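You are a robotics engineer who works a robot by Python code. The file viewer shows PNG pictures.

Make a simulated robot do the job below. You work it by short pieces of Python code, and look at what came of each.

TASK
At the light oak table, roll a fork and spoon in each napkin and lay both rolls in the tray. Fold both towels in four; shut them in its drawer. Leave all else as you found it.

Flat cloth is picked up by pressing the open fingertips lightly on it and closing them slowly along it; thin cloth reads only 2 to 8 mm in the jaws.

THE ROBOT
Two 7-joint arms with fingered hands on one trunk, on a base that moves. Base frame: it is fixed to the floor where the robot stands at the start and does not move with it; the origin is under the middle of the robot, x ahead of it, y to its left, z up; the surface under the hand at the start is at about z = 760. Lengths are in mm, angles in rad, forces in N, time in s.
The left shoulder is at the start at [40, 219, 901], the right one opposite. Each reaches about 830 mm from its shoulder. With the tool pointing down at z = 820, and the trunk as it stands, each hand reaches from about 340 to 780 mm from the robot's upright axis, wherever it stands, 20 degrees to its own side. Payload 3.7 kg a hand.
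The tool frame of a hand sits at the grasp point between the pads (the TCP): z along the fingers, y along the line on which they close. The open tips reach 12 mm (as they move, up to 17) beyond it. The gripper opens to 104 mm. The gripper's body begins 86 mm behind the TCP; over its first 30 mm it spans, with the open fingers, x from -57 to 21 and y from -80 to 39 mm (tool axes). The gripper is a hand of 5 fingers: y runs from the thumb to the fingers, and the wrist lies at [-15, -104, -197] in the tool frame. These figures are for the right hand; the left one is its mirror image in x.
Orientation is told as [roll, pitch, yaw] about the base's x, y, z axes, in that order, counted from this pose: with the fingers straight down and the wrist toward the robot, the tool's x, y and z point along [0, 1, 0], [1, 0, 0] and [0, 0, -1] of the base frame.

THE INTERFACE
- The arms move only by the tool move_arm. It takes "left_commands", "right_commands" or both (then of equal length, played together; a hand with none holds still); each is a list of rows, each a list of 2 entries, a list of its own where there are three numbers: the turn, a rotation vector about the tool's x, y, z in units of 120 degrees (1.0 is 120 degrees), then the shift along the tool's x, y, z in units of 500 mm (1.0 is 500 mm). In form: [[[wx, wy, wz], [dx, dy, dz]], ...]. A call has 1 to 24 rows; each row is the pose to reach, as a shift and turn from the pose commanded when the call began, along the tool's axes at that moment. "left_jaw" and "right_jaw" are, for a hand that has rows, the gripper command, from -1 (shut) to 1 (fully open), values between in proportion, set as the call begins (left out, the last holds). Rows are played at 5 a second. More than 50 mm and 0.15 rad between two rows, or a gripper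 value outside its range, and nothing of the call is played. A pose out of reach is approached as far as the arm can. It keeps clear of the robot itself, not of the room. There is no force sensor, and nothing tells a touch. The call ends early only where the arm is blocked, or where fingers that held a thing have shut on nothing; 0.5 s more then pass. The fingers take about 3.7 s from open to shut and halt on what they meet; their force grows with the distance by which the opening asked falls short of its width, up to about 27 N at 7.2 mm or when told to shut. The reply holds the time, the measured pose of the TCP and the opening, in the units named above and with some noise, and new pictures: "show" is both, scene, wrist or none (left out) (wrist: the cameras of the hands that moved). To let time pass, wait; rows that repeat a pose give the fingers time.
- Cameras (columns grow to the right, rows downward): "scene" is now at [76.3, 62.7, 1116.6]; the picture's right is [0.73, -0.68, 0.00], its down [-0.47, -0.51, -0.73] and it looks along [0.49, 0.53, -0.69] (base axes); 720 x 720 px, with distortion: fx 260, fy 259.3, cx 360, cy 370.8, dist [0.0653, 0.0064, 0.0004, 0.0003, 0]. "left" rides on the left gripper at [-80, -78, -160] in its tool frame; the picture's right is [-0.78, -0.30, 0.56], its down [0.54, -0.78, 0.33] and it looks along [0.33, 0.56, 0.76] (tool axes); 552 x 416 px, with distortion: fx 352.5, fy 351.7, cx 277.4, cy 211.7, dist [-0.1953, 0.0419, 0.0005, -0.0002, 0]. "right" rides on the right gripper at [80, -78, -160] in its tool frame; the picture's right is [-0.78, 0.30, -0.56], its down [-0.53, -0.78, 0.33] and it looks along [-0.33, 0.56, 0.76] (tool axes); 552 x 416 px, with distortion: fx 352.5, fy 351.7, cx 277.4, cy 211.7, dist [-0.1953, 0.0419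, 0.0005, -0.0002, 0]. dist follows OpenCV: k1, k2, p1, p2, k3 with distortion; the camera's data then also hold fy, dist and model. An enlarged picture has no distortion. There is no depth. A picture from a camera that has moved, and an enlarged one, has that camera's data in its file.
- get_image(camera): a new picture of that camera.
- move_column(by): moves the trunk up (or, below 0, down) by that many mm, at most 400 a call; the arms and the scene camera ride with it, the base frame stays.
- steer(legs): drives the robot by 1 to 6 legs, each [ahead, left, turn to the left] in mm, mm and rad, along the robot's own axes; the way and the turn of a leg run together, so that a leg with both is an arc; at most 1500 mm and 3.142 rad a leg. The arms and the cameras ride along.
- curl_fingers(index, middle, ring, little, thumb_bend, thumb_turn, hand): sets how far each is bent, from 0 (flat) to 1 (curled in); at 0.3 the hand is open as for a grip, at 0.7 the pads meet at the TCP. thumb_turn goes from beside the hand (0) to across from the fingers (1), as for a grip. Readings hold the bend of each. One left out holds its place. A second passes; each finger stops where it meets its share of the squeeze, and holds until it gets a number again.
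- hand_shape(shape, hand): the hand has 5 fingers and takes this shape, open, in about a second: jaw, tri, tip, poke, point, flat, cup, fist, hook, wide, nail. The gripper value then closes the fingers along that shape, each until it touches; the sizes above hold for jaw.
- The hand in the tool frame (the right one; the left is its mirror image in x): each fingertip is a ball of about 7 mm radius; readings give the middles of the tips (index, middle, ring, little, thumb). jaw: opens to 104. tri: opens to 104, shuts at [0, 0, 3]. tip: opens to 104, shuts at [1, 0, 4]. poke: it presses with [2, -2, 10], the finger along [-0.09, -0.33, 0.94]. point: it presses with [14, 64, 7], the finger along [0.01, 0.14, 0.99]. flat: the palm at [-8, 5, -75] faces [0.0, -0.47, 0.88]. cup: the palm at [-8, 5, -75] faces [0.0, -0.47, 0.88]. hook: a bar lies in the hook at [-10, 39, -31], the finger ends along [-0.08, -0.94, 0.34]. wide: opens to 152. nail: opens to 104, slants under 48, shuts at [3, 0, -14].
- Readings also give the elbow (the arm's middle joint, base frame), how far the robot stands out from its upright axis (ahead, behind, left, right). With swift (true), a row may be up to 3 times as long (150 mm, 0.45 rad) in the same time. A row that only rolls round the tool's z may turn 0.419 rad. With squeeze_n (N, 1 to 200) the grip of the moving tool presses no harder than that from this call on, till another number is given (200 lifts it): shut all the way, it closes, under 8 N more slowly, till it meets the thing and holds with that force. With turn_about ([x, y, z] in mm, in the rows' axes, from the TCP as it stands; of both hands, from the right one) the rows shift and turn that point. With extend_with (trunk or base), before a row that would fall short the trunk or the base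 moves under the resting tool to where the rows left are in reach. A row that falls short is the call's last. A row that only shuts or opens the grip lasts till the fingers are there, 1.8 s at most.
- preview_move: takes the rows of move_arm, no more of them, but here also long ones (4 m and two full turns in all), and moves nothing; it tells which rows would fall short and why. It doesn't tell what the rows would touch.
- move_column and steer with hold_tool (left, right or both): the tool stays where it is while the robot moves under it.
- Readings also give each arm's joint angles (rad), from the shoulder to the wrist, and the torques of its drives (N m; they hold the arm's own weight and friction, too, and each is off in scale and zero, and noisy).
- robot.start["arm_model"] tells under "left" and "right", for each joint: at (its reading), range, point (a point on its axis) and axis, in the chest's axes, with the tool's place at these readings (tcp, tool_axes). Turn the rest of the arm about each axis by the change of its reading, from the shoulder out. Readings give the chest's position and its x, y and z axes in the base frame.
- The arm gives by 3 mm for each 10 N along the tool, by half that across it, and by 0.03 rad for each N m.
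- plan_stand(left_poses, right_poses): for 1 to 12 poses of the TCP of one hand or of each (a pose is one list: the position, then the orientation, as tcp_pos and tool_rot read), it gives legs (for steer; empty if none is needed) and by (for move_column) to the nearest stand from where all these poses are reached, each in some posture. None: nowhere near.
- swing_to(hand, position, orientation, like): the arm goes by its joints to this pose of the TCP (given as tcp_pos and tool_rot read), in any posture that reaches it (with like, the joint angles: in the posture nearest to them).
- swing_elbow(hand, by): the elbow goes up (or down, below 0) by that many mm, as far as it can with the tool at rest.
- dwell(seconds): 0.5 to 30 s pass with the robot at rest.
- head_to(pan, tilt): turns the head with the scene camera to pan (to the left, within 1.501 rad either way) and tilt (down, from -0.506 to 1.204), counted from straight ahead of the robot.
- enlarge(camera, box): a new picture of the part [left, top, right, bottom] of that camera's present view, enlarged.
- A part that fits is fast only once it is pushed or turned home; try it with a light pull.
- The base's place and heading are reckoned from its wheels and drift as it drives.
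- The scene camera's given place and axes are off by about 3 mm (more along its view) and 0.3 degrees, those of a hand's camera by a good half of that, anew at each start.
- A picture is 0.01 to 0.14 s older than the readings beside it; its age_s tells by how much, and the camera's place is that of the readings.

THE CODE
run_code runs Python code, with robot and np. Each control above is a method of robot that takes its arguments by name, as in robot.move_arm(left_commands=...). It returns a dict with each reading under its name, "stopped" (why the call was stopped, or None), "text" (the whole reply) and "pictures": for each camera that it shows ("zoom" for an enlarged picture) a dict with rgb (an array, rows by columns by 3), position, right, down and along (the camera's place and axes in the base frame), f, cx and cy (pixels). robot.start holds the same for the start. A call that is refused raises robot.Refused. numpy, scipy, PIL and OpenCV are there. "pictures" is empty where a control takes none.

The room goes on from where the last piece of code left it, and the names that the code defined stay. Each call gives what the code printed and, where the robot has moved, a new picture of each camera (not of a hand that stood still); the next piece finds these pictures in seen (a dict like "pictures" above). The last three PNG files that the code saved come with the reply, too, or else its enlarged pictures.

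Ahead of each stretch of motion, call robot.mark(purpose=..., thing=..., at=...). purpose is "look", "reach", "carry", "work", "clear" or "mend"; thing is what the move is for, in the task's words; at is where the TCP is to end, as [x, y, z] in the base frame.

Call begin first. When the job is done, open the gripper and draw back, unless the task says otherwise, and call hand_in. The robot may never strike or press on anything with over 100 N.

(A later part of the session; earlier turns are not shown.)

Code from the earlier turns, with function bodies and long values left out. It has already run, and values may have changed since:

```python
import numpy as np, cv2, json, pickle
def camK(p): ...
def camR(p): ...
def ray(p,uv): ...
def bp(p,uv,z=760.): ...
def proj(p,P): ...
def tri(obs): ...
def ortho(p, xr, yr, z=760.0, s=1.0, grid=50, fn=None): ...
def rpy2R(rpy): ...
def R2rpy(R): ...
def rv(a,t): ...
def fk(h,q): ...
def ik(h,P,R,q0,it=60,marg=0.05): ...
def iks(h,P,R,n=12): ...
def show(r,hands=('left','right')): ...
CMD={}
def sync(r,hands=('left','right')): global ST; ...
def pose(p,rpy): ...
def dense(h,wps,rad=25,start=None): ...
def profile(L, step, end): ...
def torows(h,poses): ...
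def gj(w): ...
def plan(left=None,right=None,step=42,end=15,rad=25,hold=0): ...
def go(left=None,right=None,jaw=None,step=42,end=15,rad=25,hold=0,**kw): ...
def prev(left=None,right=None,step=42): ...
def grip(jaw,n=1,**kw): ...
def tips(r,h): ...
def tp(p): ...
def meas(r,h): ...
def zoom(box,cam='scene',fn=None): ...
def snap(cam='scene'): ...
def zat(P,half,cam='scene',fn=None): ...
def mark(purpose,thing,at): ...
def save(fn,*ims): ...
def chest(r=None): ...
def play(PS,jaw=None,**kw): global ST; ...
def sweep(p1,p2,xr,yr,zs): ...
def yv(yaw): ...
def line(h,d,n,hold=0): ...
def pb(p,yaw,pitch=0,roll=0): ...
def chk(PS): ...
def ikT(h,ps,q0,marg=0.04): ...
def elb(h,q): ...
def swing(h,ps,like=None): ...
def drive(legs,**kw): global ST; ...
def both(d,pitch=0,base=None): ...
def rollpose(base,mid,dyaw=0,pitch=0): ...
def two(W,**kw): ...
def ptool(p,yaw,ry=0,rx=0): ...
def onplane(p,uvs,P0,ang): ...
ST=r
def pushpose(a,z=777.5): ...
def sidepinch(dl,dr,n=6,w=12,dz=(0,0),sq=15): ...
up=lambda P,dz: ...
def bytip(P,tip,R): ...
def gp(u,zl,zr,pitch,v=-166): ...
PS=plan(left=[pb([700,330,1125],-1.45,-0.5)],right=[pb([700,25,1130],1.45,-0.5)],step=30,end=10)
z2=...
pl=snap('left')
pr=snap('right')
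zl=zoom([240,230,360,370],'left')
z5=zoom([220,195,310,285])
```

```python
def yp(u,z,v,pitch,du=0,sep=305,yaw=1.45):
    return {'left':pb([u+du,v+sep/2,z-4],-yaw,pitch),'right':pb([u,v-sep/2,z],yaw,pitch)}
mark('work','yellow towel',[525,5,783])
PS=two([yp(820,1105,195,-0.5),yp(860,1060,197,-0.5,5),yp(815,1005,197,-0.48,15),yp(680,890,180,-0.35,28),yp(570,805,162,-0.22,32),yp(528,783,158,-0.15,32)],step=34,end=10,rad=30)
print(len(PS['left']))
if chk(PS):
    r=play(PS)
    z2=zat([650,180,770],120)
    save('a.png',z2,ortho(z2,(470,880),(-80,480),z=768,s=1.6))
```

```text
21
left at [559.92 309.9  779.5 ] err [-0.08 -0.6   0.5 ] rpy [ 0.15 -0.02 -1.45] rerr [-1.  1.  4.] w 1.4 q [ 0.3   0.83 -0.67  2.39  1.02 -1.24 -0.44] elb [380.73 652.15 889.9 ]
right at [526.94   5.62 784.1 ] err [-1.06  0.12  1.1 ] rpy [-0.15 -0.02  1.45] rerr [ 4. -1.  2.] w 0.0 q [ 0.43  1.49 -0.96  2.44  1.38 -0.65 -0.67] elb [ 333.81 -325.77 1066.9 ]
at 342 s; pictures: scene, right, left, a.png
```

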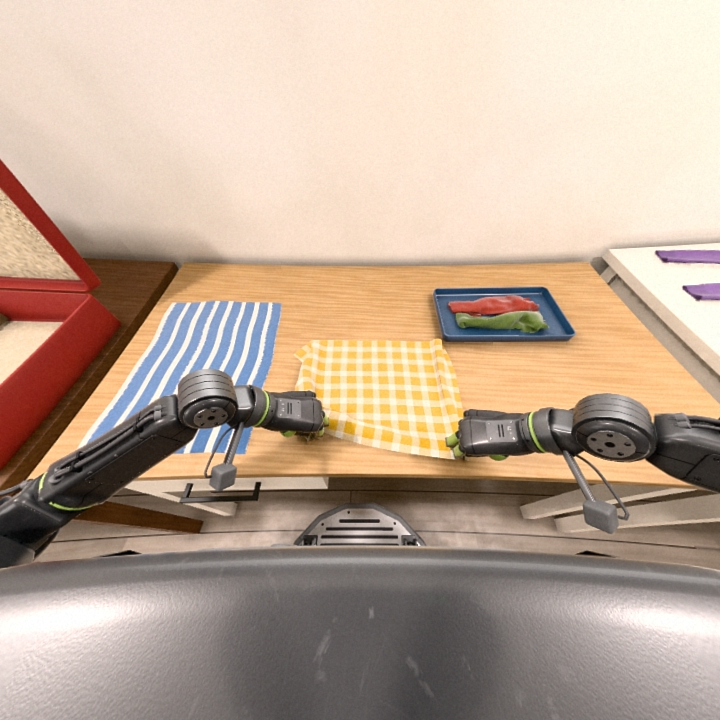

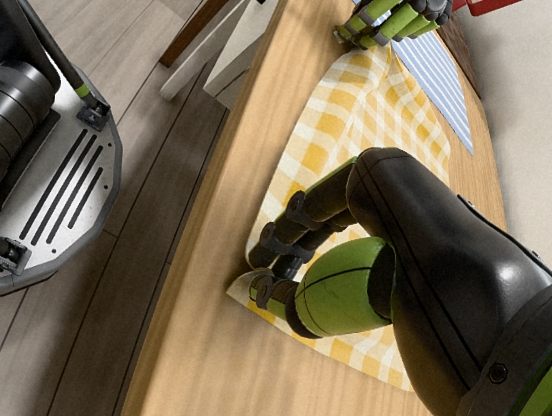

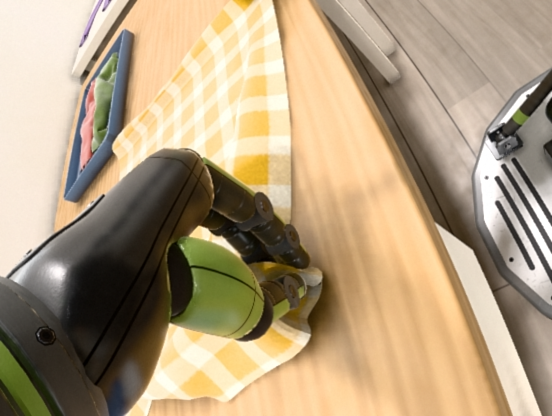

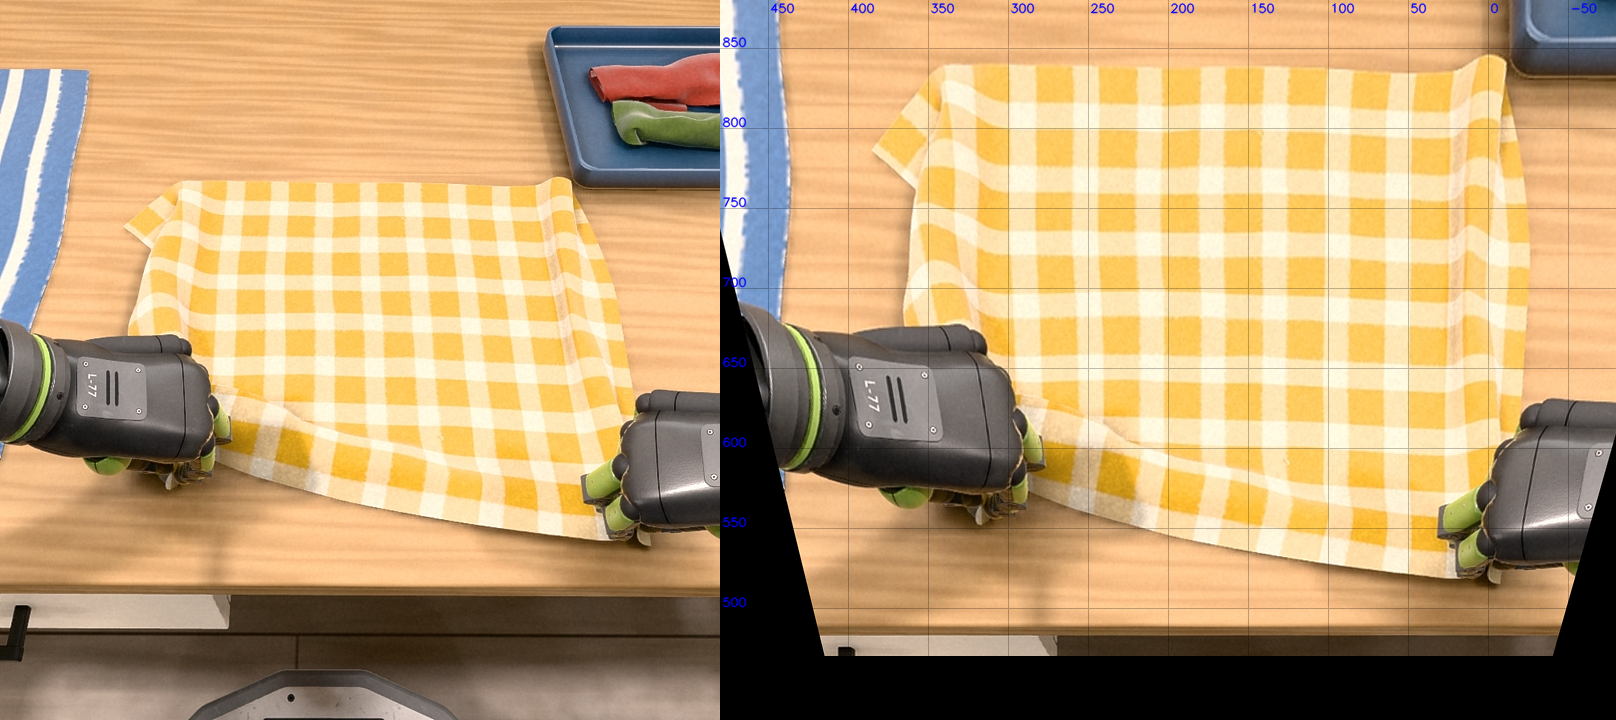

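```python
mark('clear','yellow towel',[545,375,830])
PS={'left':[pb([558,316,775],-1.45,-0.12),pb([556,324,773],-1.45,-0.08),pb([553,332,772],-1.45,-0.04),pb([550,340,772],-1.45,0),pb([547,350,773],-1.45,0),pb([545,360,780],-1.45,0),pb([545,370,800],-1.45,0),pb([548,378,820],-1.45,0),pb([550,380,828],-1.45,0)]}
if chk(PS):
    r=play(PS,jaw={'left':48},squeeze_n=200)
    z2=zat([570,330,770],60)
    zl=zoom([130,100,500,416],'left')
    save('a.png',z2,ortho(z2,(480,700),(230,450),z=768,s=3,grid=20));save('b.png',zl)
```

```text
left at [550.65 379.57 828.8 ] err [ 0.65 -0.43  0.8 ] rpy [ 0.01  0.   -1.44] rerr [ 2. -5.  5.] w 47.9 q [ 0.34  1.08 -0.47  2.37  1.49 -1.27 -0.52] elb [368.67 703.44 956.9 ]
at 345 s; pictures: scene, left, a.png, b.png
```

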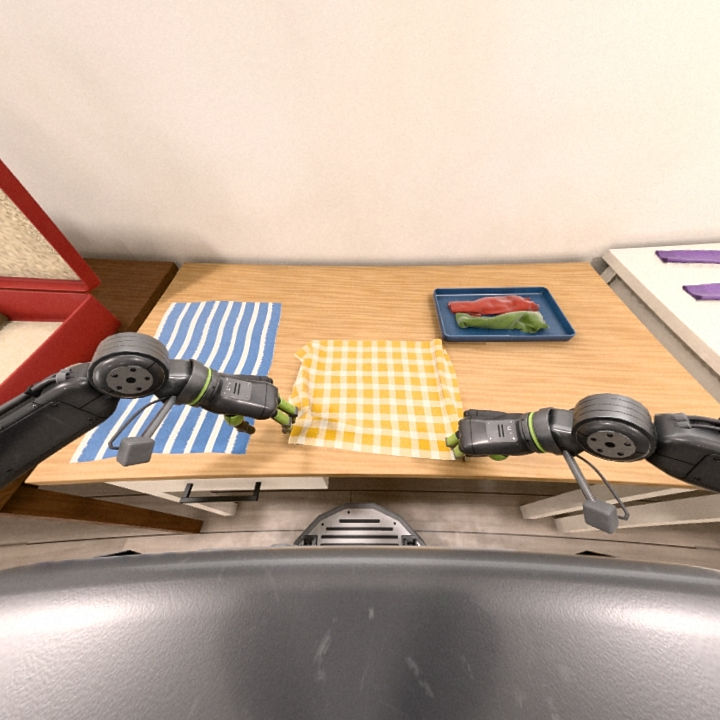

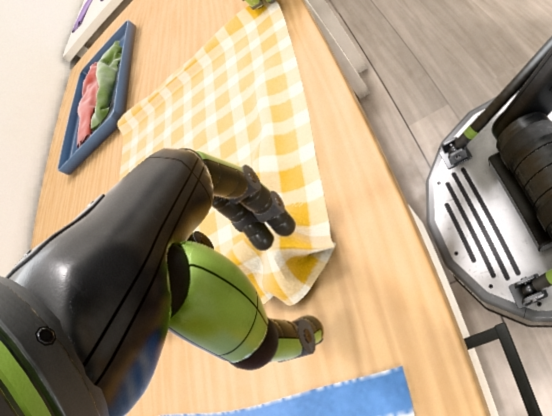

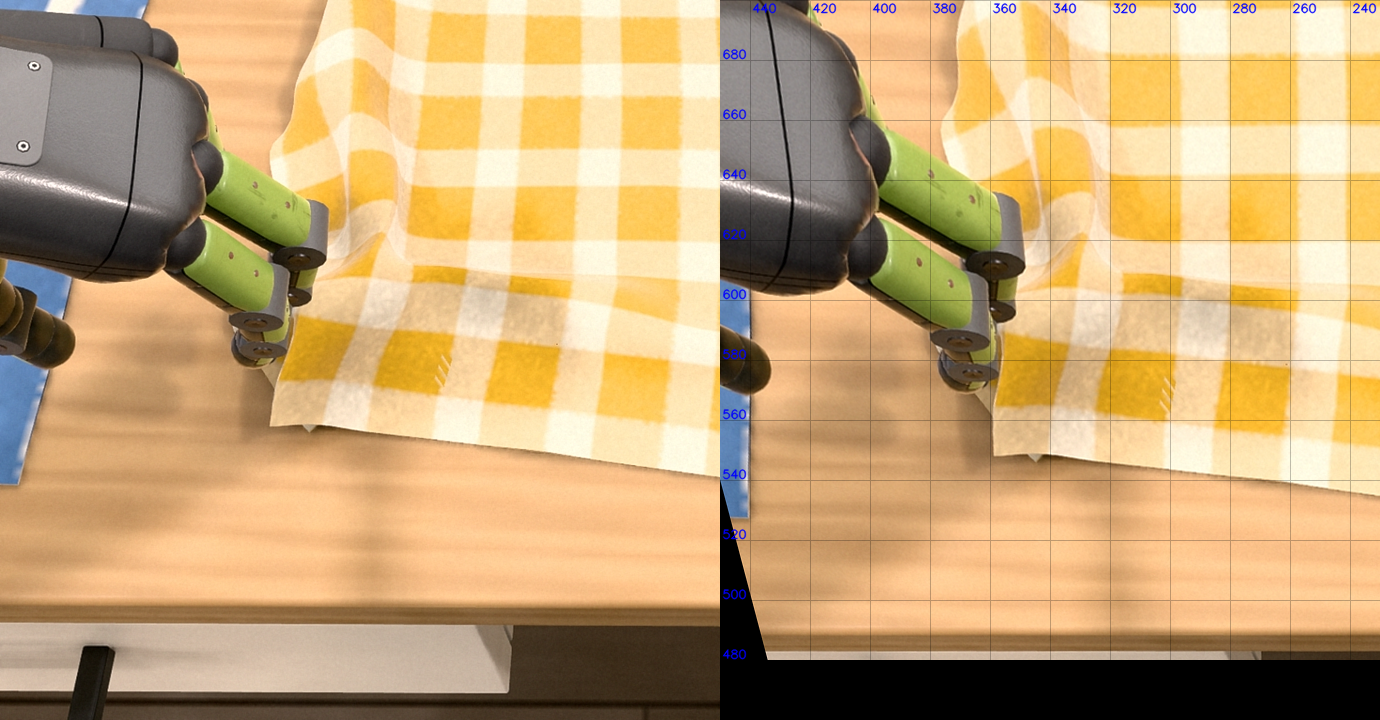

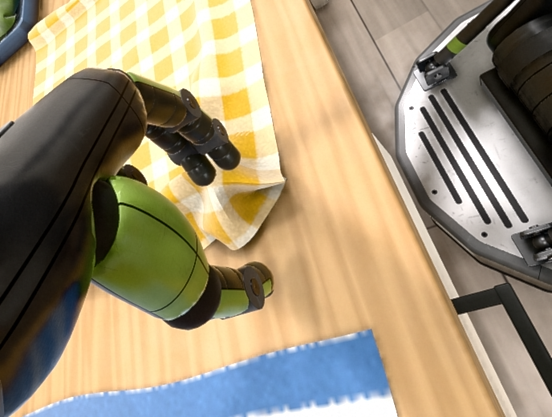

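```python
zl=zoom([250,215,360,320],'left'); z5=zoom([276,415,312,451])
save('a.png',zl,ortho(zl,(520,640),(290,410),z=760,s=4,grid=10),z5)
```

```text
at 345 s; pictures: a.png
```

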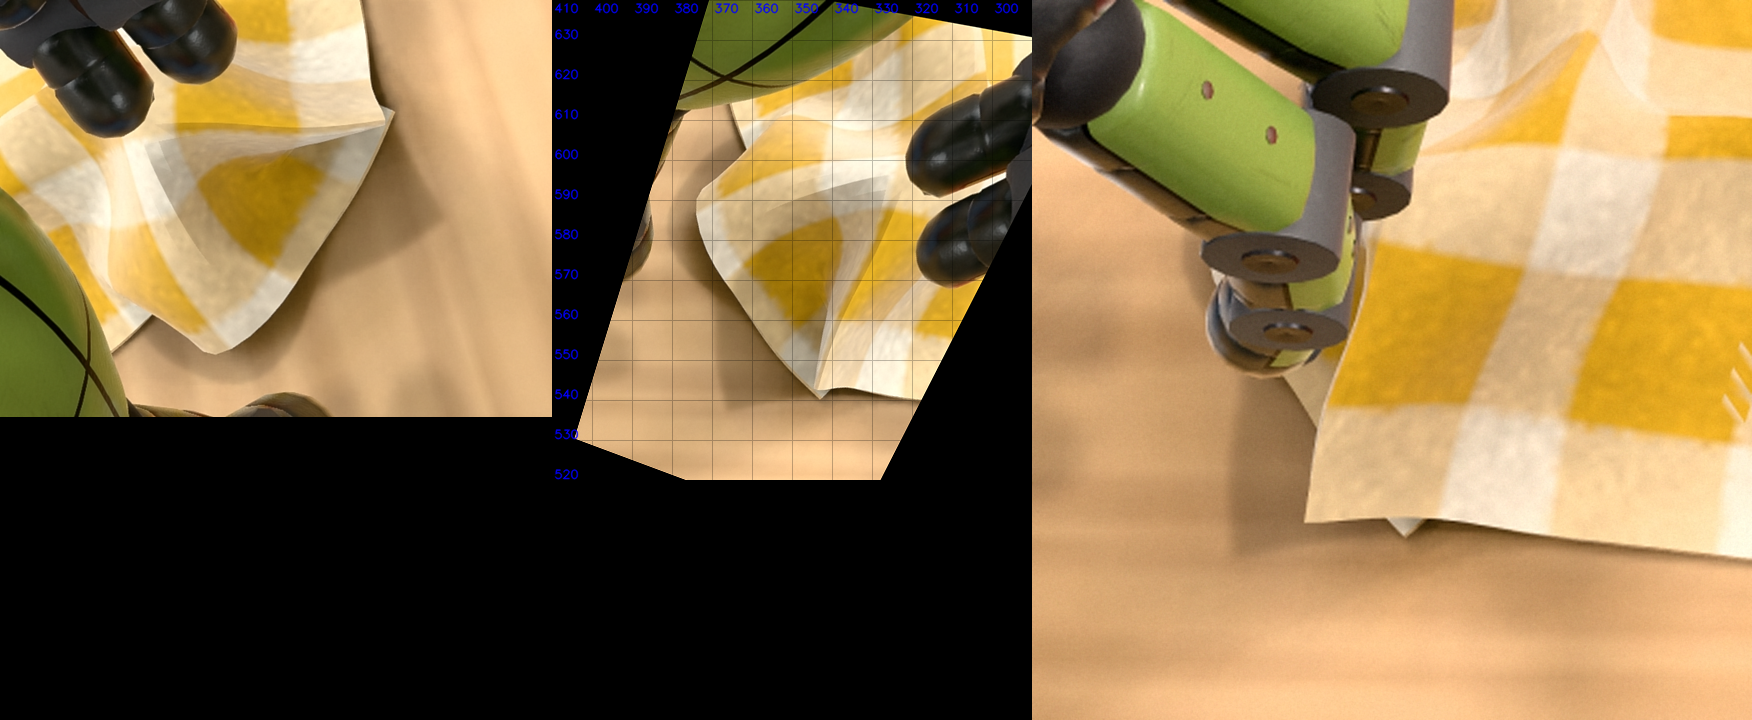

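```python
Rt=ptool([0,0,0],-1.45,0,-0.38)[1]; th48=[0,-31.5,2.4]
W=[bytip(p,th48,Rt) for p in ([572,364,795],[571,357,765.5])]
mark('mend','yellow towel',W[1][0])
PS=plan(left=W,step=20,end=4,rad=10)
if chk(PS):
    r=play(PS); print(tips(ST,'left')[[0,1,4]])
    zl=zoom([230,230,430,416],'left'); save('a.png',zl)
```

```text
left at [575.22 328.85 782.1 ] err [0.8  0.01 2.69] rpy [ 0.   -0.38 -1.45] rerr [-1. -4. -1.] w 47.9 q [ 0.1   0.93 -0.43  2.15  1.66 -0.97 -0.96] elb [336.79 676.42 906.  ]
[[570.81 297.55 790.53]
 [588.37 300.61 791.31]
 [572.69 356.86 767.29]]
at 347 s; pictures: scene, left, a.png
```

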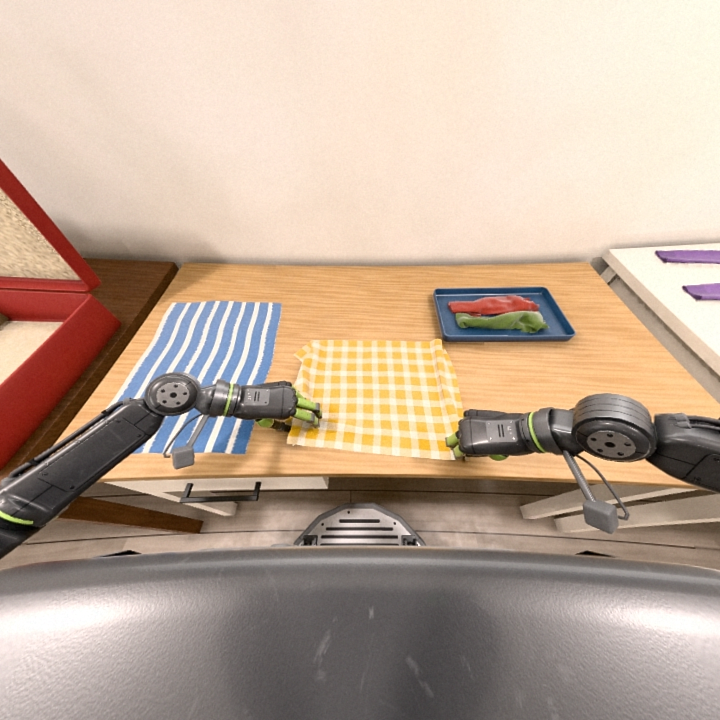

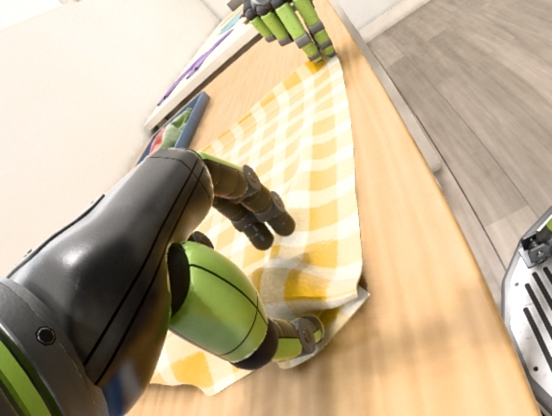

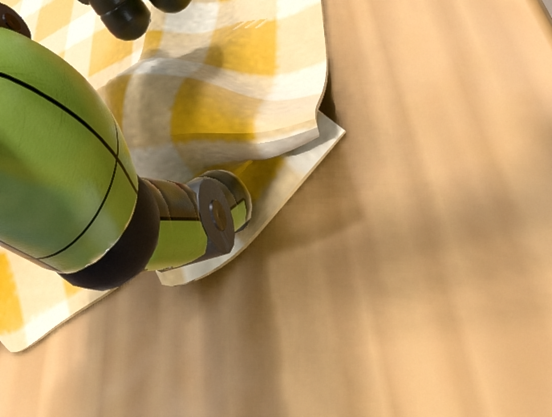

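```python
W=[bytip(p,th48,Rt) for p in ([556,410,765.8],)]
mark('mend','yellow towel',W[0][0])
PS=plan(left=W,step=10,end=6)
if chk(PS):
    r=play(PS); print(tips(ST,'left')[[0,1,4]])
    zl=zoom([200,180,460,416],'left'); z2=zat([570,350,770],60)
    save('a.png',zl,ortho(z2,(480,700),(230,450),z=768,s=3,grid=20))
```

```text
left at [559.8  380.71 781.8 ] err [ 0.38 -1.14  2.09] rpy [ 0.   -0.38 -1.45] rerr [-1. -4. -1.] w 47.9 q [-0.1   1.07 -0.26  2.13  1.86 -0.96 -1.16] elb [303.13 703.48 942.  ]
[[555.39 349.41 790.23]
 [572.95 352.47 791.01]
 [556.57 407.92 766.3 ]]
at 349 s; pictures: scene, left, a.png
```

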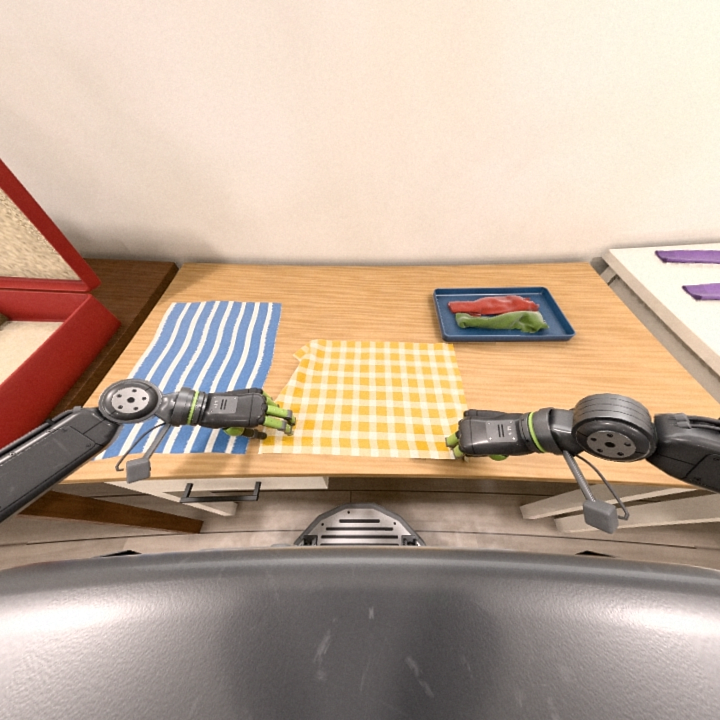

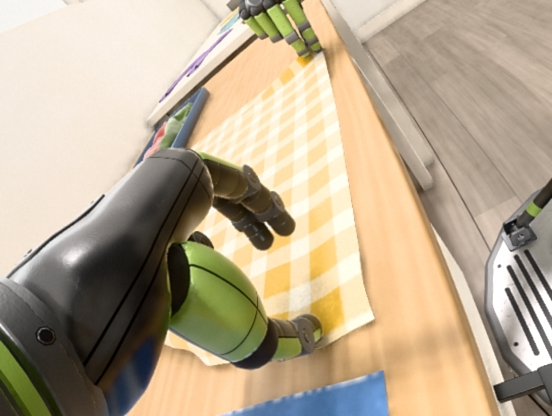

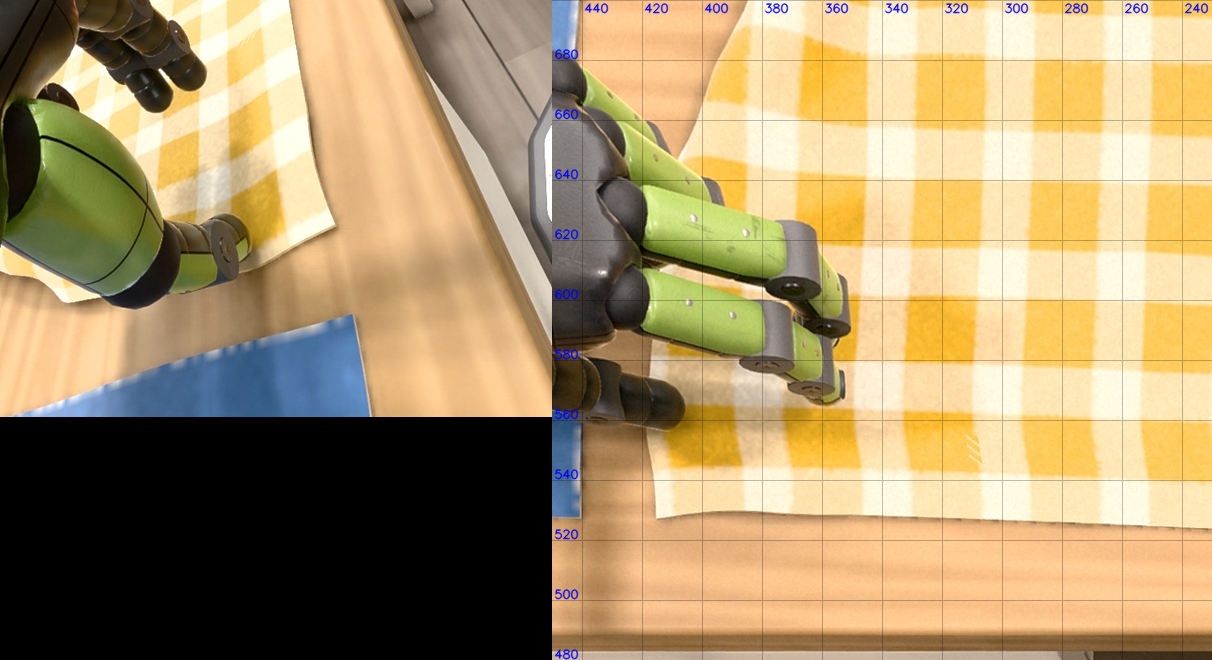

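```python
pl=snap('left'); print('corner left-told',bp(pl,(375,320),760))
R1=ptool([0,0,0],-1.52,0,-0.03)[1]
W=[bytip([550,407,774],th48,ptool([0,0,0],-1.48,0,-0.26)[1]),bytip([536,401,773],th48,ptool([0,0,0],-1.52,0,-0.08)[1]),bytip([535,401,765.3],th48,R1)]
mark('reach','yellow towel',W[-1][0])
PS=plan(left=W,step=14,end=4,rad=5)
if chk(PS):
    r=play(PS); print(tips(ST,'left')[[0,1,4]])
    zl=zoom([200,180,460,416],'left'); save('a.png',zl)
```

```text
corner left-told [521.54 411.88 760.  ]
left at [537.38 369.22 771.  ] err [ 0.79 -0.4   2.36] rpy [ 0.01 -0.02 -1.52] rerr [ 6. -7.  2.] w 48.4 q [ 0.19  1.03 -0.53  2.31  1.38 -1.18 -0.69] elb [348.18 694.21 934.  ]
[[530.98 337.27 768.2 ]
 [548.72 338.83 769.31]
 [535.59 401.6  767.42]]
at 351 s; pictures: scene, left, a.png
```

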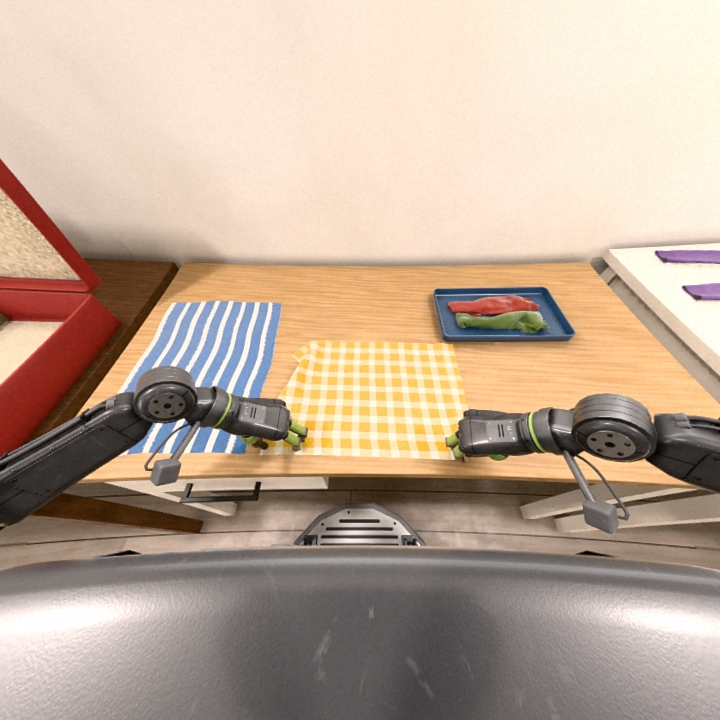

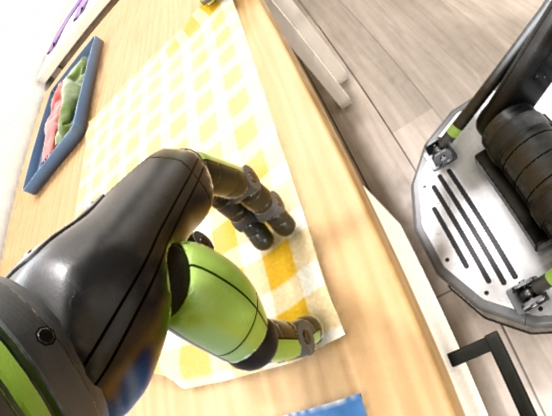

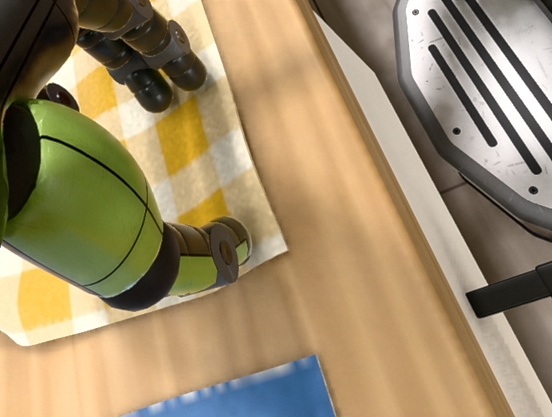

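```python
mark('work','yellow towel',CMD['left'][0]+np.array([0,-20,0]))
r=sidepinch(19,None,dz=(-0.5,0))
zl=zoom([200,180,460,416],'left'); save('a.png',zl)
```

```text
left at [537.77 350.49 769.6 ] err [ 0.21 -0.16  1.46] rpy [ 0.   -0.03 -1.52] rerr [0. 0. 1.] w 9.8 q [ 0.23  0.96 -0.57  2.31  1.33 -1.21 -0.63] elb [358.5  681.44 917.9 ]
at 353 s; pictures: scene, left, a.png
```

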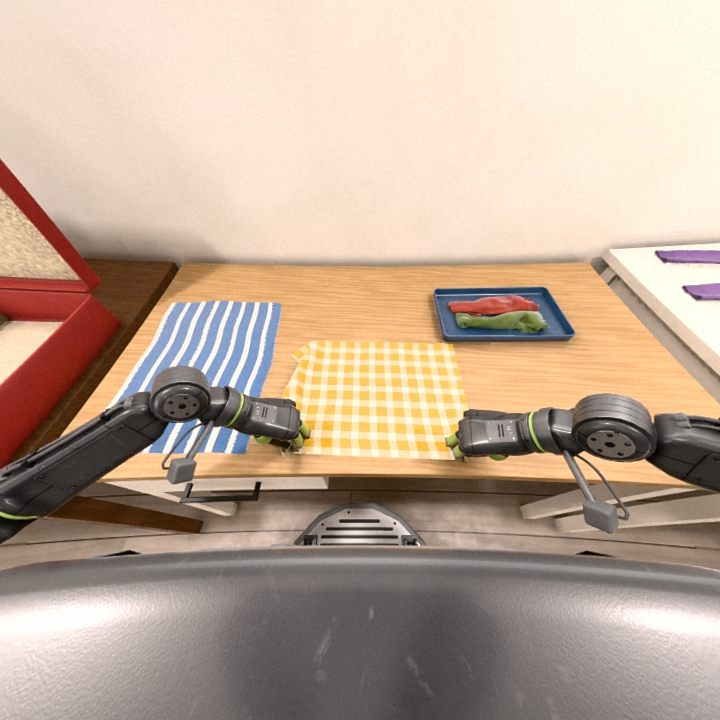

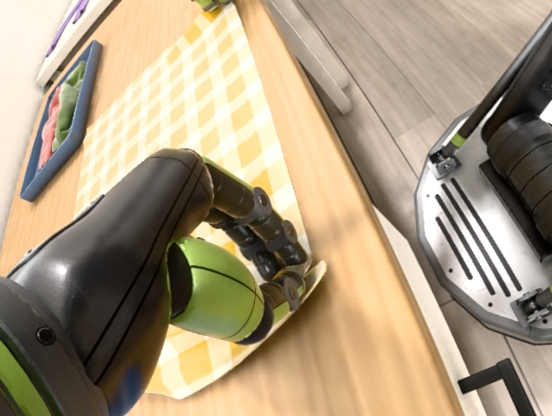

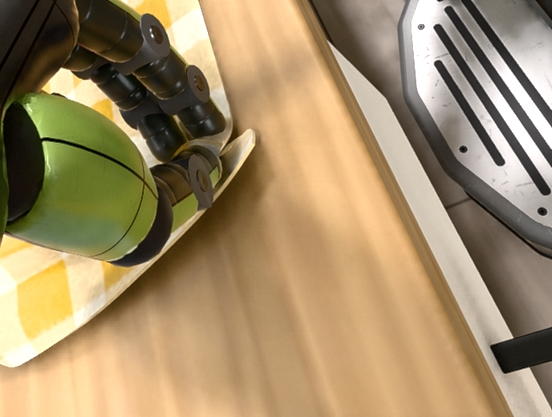

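```python
zl=zoom([250,230,340,320],'left'); z5=zoom([270,425,315,470]); zr=zoom([310,0,400,70],'right')
save('a.png',zl,zr);save('b.png',z5)
print(tips(ST,'left')[[0,1,4]])
```

```text
[[529.7  341.95 766.24]
 [547.82 342.04 767.97]
 [537.26 356.46 769.32]]
at 353 s; pictures: a.png, b.png
```

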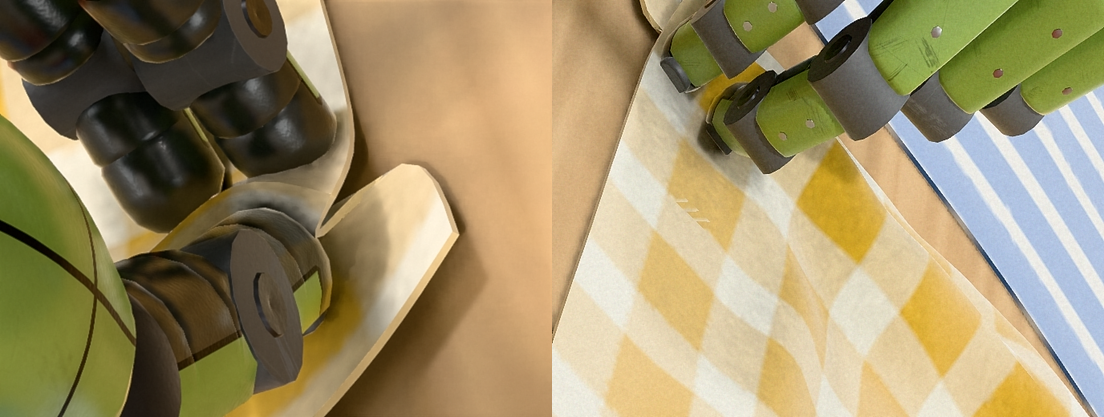

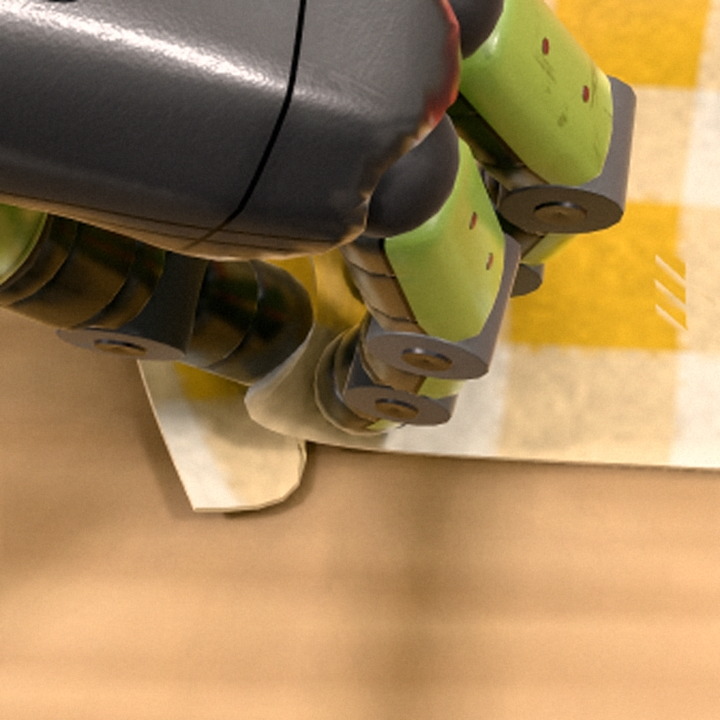

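```python
r=grip({'left':0},squeeze_n=16)
mark('work','yellow towel',[625,8,1118])
PS=plan(left=[pb([545,350,820],-1.5,-0.03),pb([620,351,1113],-1.47,-0.25)],right=[pb([538,7,830],1.46,-0.15),pb([622,8,1118],1.47,-0.3)],step=36,end=10)
print(len(PS['left']))
if chk(PS):
    r=play(PS)
    z2=zat([630,180,960],170)
    save('a.png',z2)
```

```text
left at [537.61 350.1  769.8 ] err [ 0.06 -0.55  1.66] rpy [-0.   -0.03 -1.52] rerr [-1.  2.  1.] w 3.6 q [ 0.23  0.96 -0.57  2.31  1.33 -1.21 -0.63] elb [358.5  681.44 917.9 ]
12
left at [ 620.23  350.18 1113.  ] err [ 0.23 -0.82  0.  ] rpy [ 0.25 -0.02 -1.47] rerr [ 3.  3. -1.] w 0.0 q [ 1.4   0.74 -0.51  2.08  1.82 -1.76 -0.18] elb [ 540.01  635.87 1076.9 ]
right at [ 621.82    8.11 1118.5 ] err [-0.18  0.11  0.5 ] rpy [-0.3  -0.03  1.47] rerr [ 3.  2. -0.] w 0.0 q [ 1.43  1.03 -0.56  2.07  1.97 -1.64 -0.39] elb [ 479.35 -275.49 1093.  ]
at 358 s; pictures: scene, right, left, a.png
```

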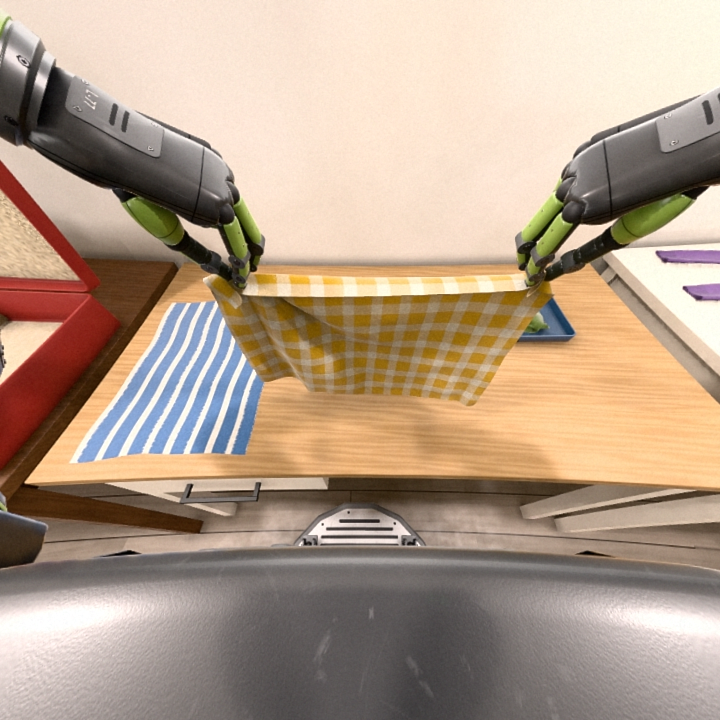

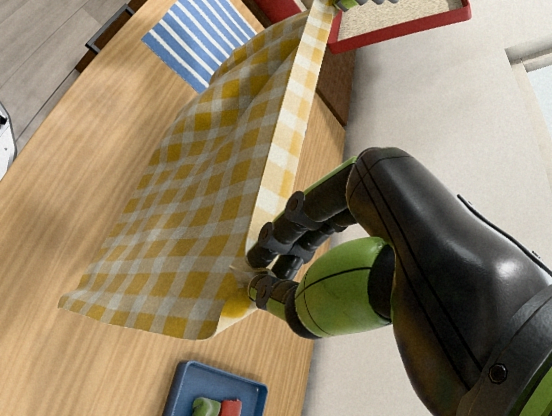

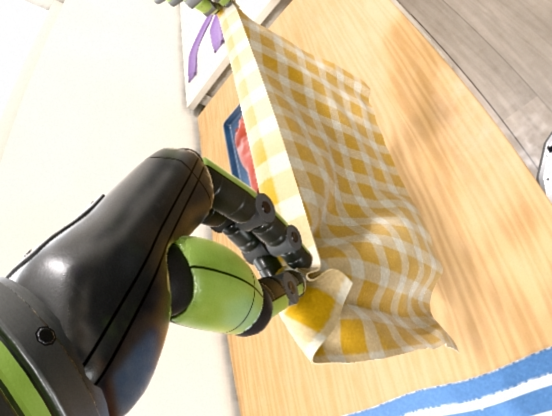

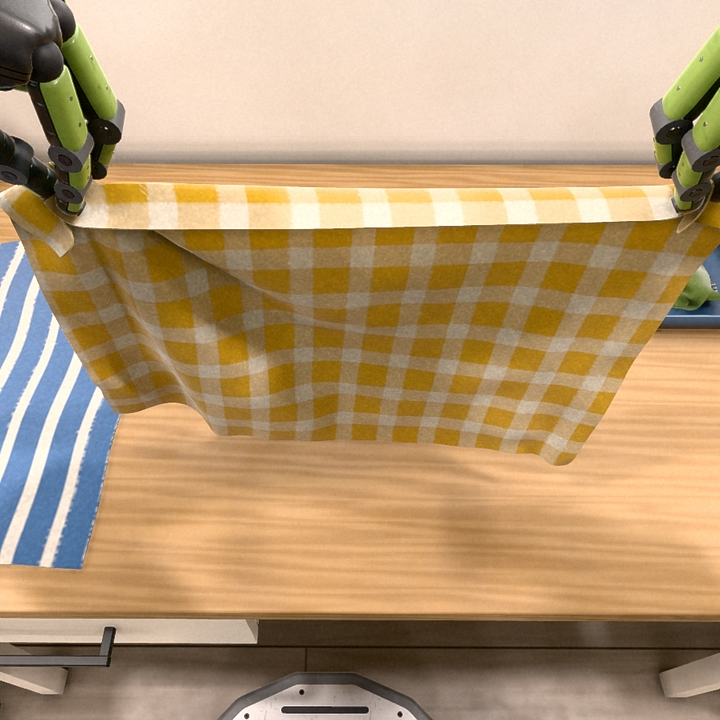

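```python
mark('work','yellow towel',[500,-12,1118])
r=drive([[-125,-22,0]]); sync(ST)
z2=zat([520,160,900],150); pl=snap('left');pr=snap('right')
save('a.png',z2); print(meas(ST,'left')[0],meas(ST,'right')[0])
```

```text
None base [139.57 186.35   0.  ] hd 0.005999999999999978 chest [ 143.08  184.74 1099.9 ] {'left': array([-2.92, -3.17,  0.2 ]), 'right': array([-3.06, -2.73,  0.6 ])} 0.0 0.0
[ 499.47  327.41 1113.2 ] [ 500.99  -15.16 1118.6 ]
at 360 s; pictures: scene, right, left, a.png
```

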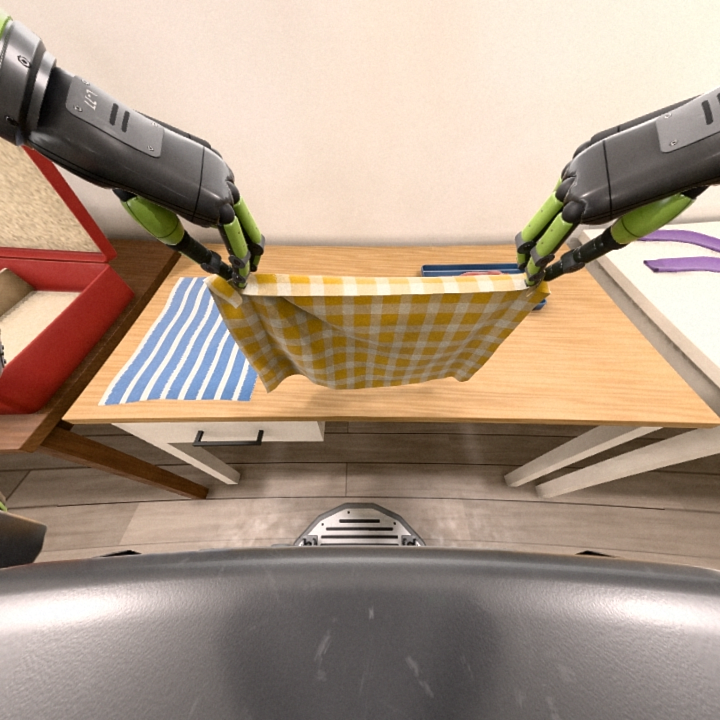

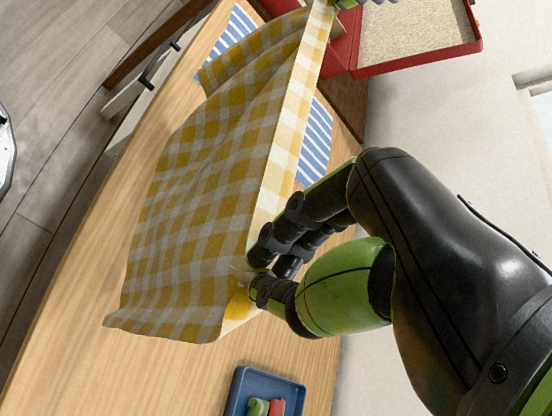

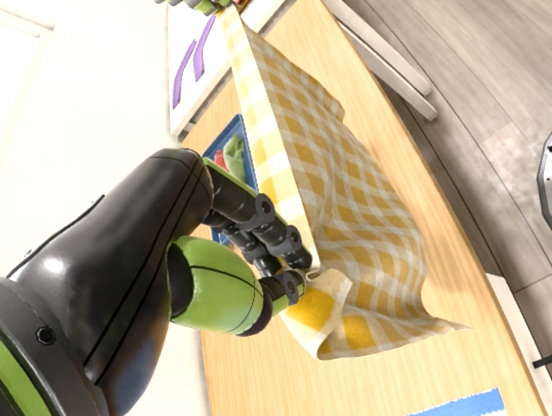

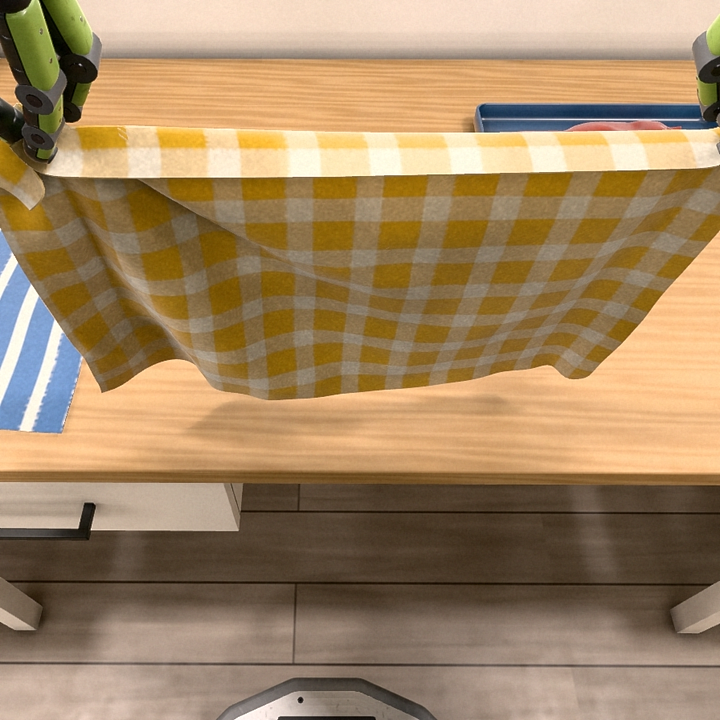

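```python
print(tri([(z2,(102,392)),(pl,(470,327))]),tri([(z2,(585,377)),(pr,(105,325))]))
def yq(u,z,pitch,v=156,sep=339,dzl=-5):
    return {'left':pb([u-3,v+sep/2,z+dzl],-1.47,pitch+0.05),'right':pb([u,v-sep/2,z],1.47,pitch)}
mark('work','yellow towel',[695,-13,925])
PS=two([yq(490,1078,-0.25),yq(530,1040,-0.2),yq(640,965,-0.1),yq(695,925,0.0)],step=24,end=10,rad=25)
print(len(PS['left']))
if chk(PS):
    r=play(PS)
    z2=zat([600,160,800],110)
    save('a.png',z2,ortho(z2,(470,750),(-100,440),z=767,s=1.8))
```

```text
(array([496.23, 364.66, 883.46]), [6.035129630636203, 6.035129630636158]) (array([545.57, -37.78, 840.23]), [1.4207108620436348, 1.4207108620435989])
14
left at [692.35 325.88 919.8 ] err [ 0.35  0.38 -0.2 ] rpy [-0.05  0.   -1.47] rerr [-2.  0. -2.] w 0.0 q [ 1.19  0.47 -0.75  1.22  1.54 -1.64 -0.85] elb [ 453.75  538.96 1008.  ]
right at [695.64 -13.4  925.4 ] err [0.64 0.1  0.4 ] rpy [ 0.   -0.    1.47] rerr [2. 2. 4.] w 0.0 q [ 1.23  0.64 -0.83  1.23  1.66 -1.6  -0.95] elb [ 436.95 -210.13 1023.9 ]
at 363 s; pictures: scene, right, left, a.png
```

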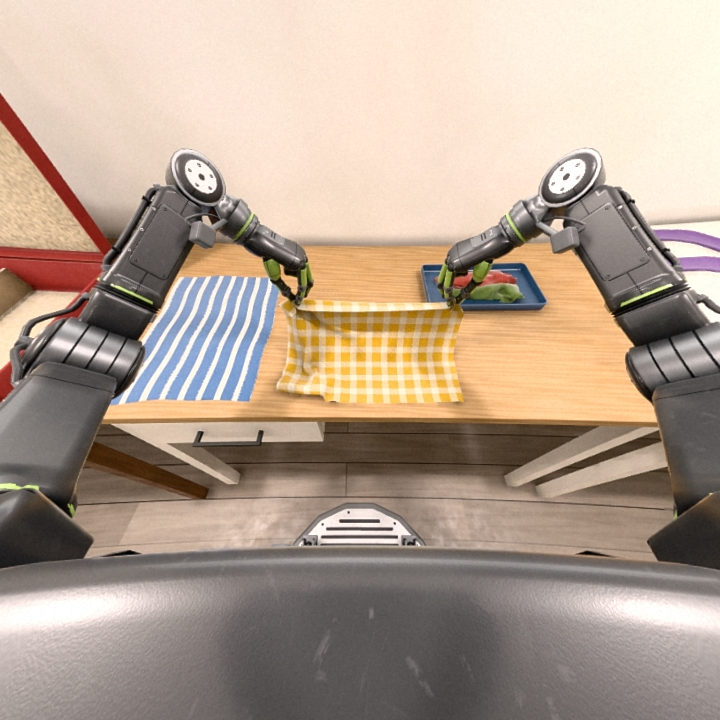

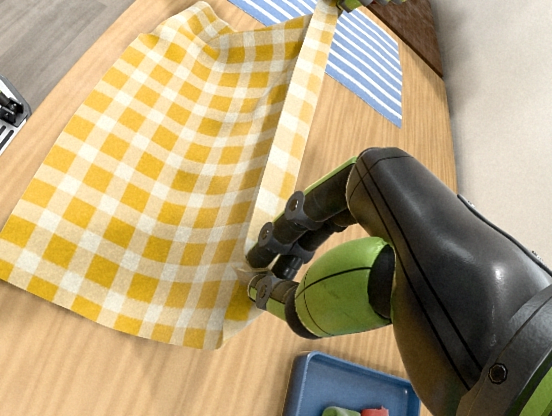

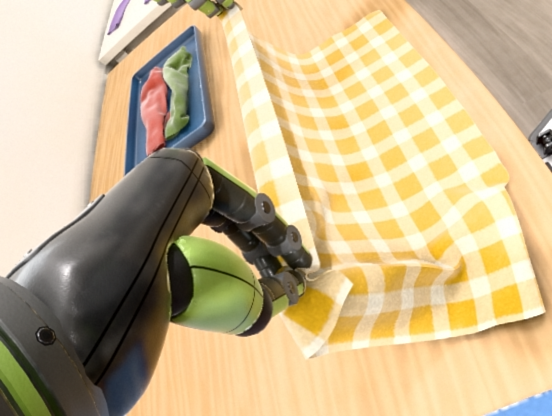

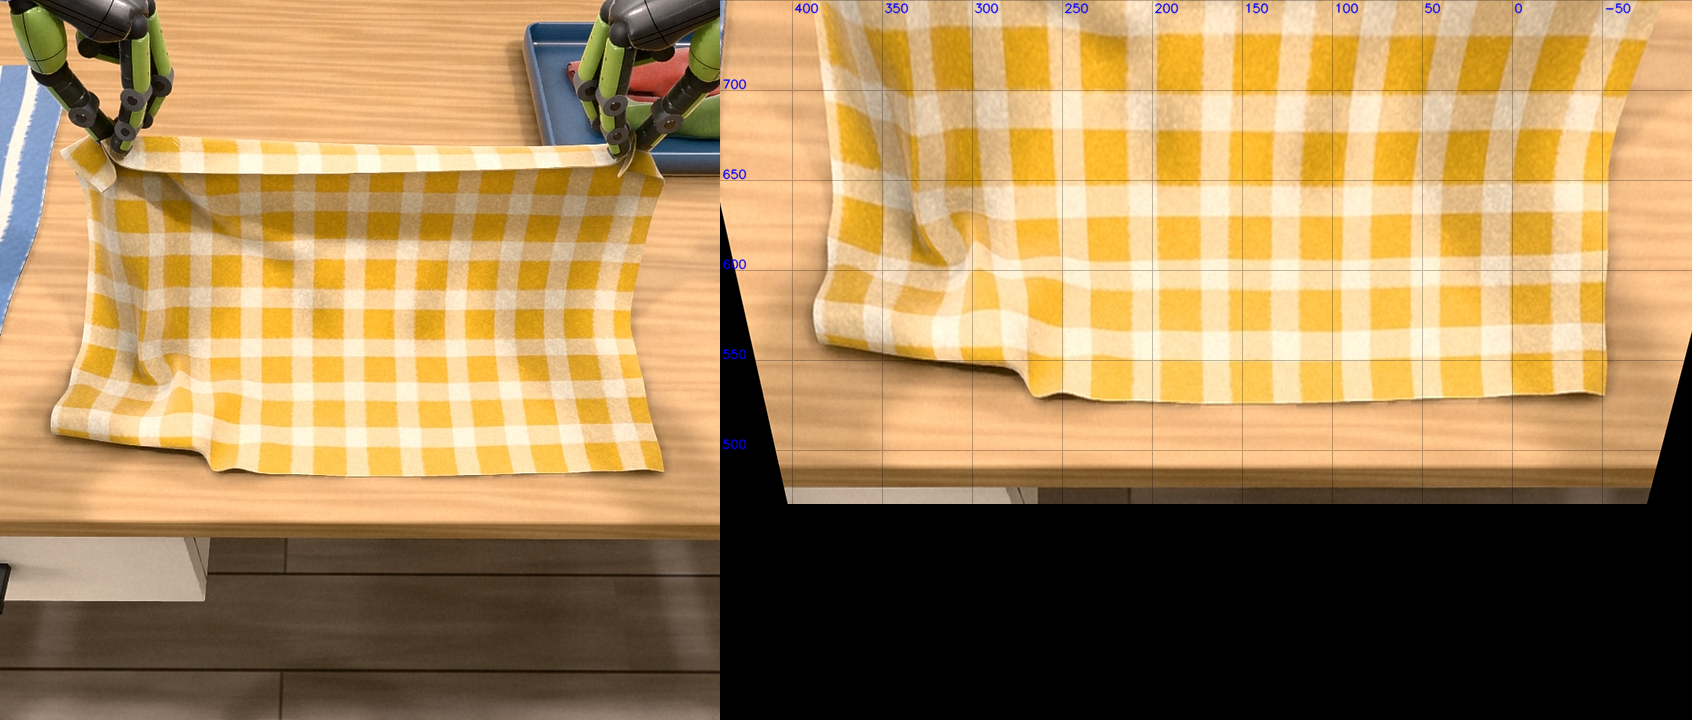

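```python
mark('mend','yellow towel',[440,-13,1020])
PS=two([yq(600,1040,-0.15,dzl=-10),yq(470,1095,-0.25,dzl=-15),yq(435,1085,-0.25,dzl=-15),yq(432,995,-0.2,dzl=-15)],step=28,end=10,rad=25)
print(len(PS['left']))
if chk(PS):
    r=play(PS)
    z2=zat([480,160,820],150)
    save('a.png',z2)
```

```text
17
left at [429.09 325.31 980.7 ] err [ 0.09 -0.19  0.7 ] rpy [ 0.15 -0.01 -1.47] rerr [ 3. -2. -2.] w 0.0 q [ 0.93  0.94 -0.44  2.48  1.74 -1.54 -0.14] elb [345.85 656.16 998.1 ]
right at [433.24 -13.59 995.  ] err [ 1.24 -0.09  0.  ] rpy [-0.21 -0.02  1.47] rerr [ 3. -7. -1.] w 0.0 q [ 0.96  1.41 -0.5   2.45  1.99 -1.24 -0.49] elb [ 244.17 -345.55 1080.1 ]
at 368 s; pictures: scene, right, left, a.png
```

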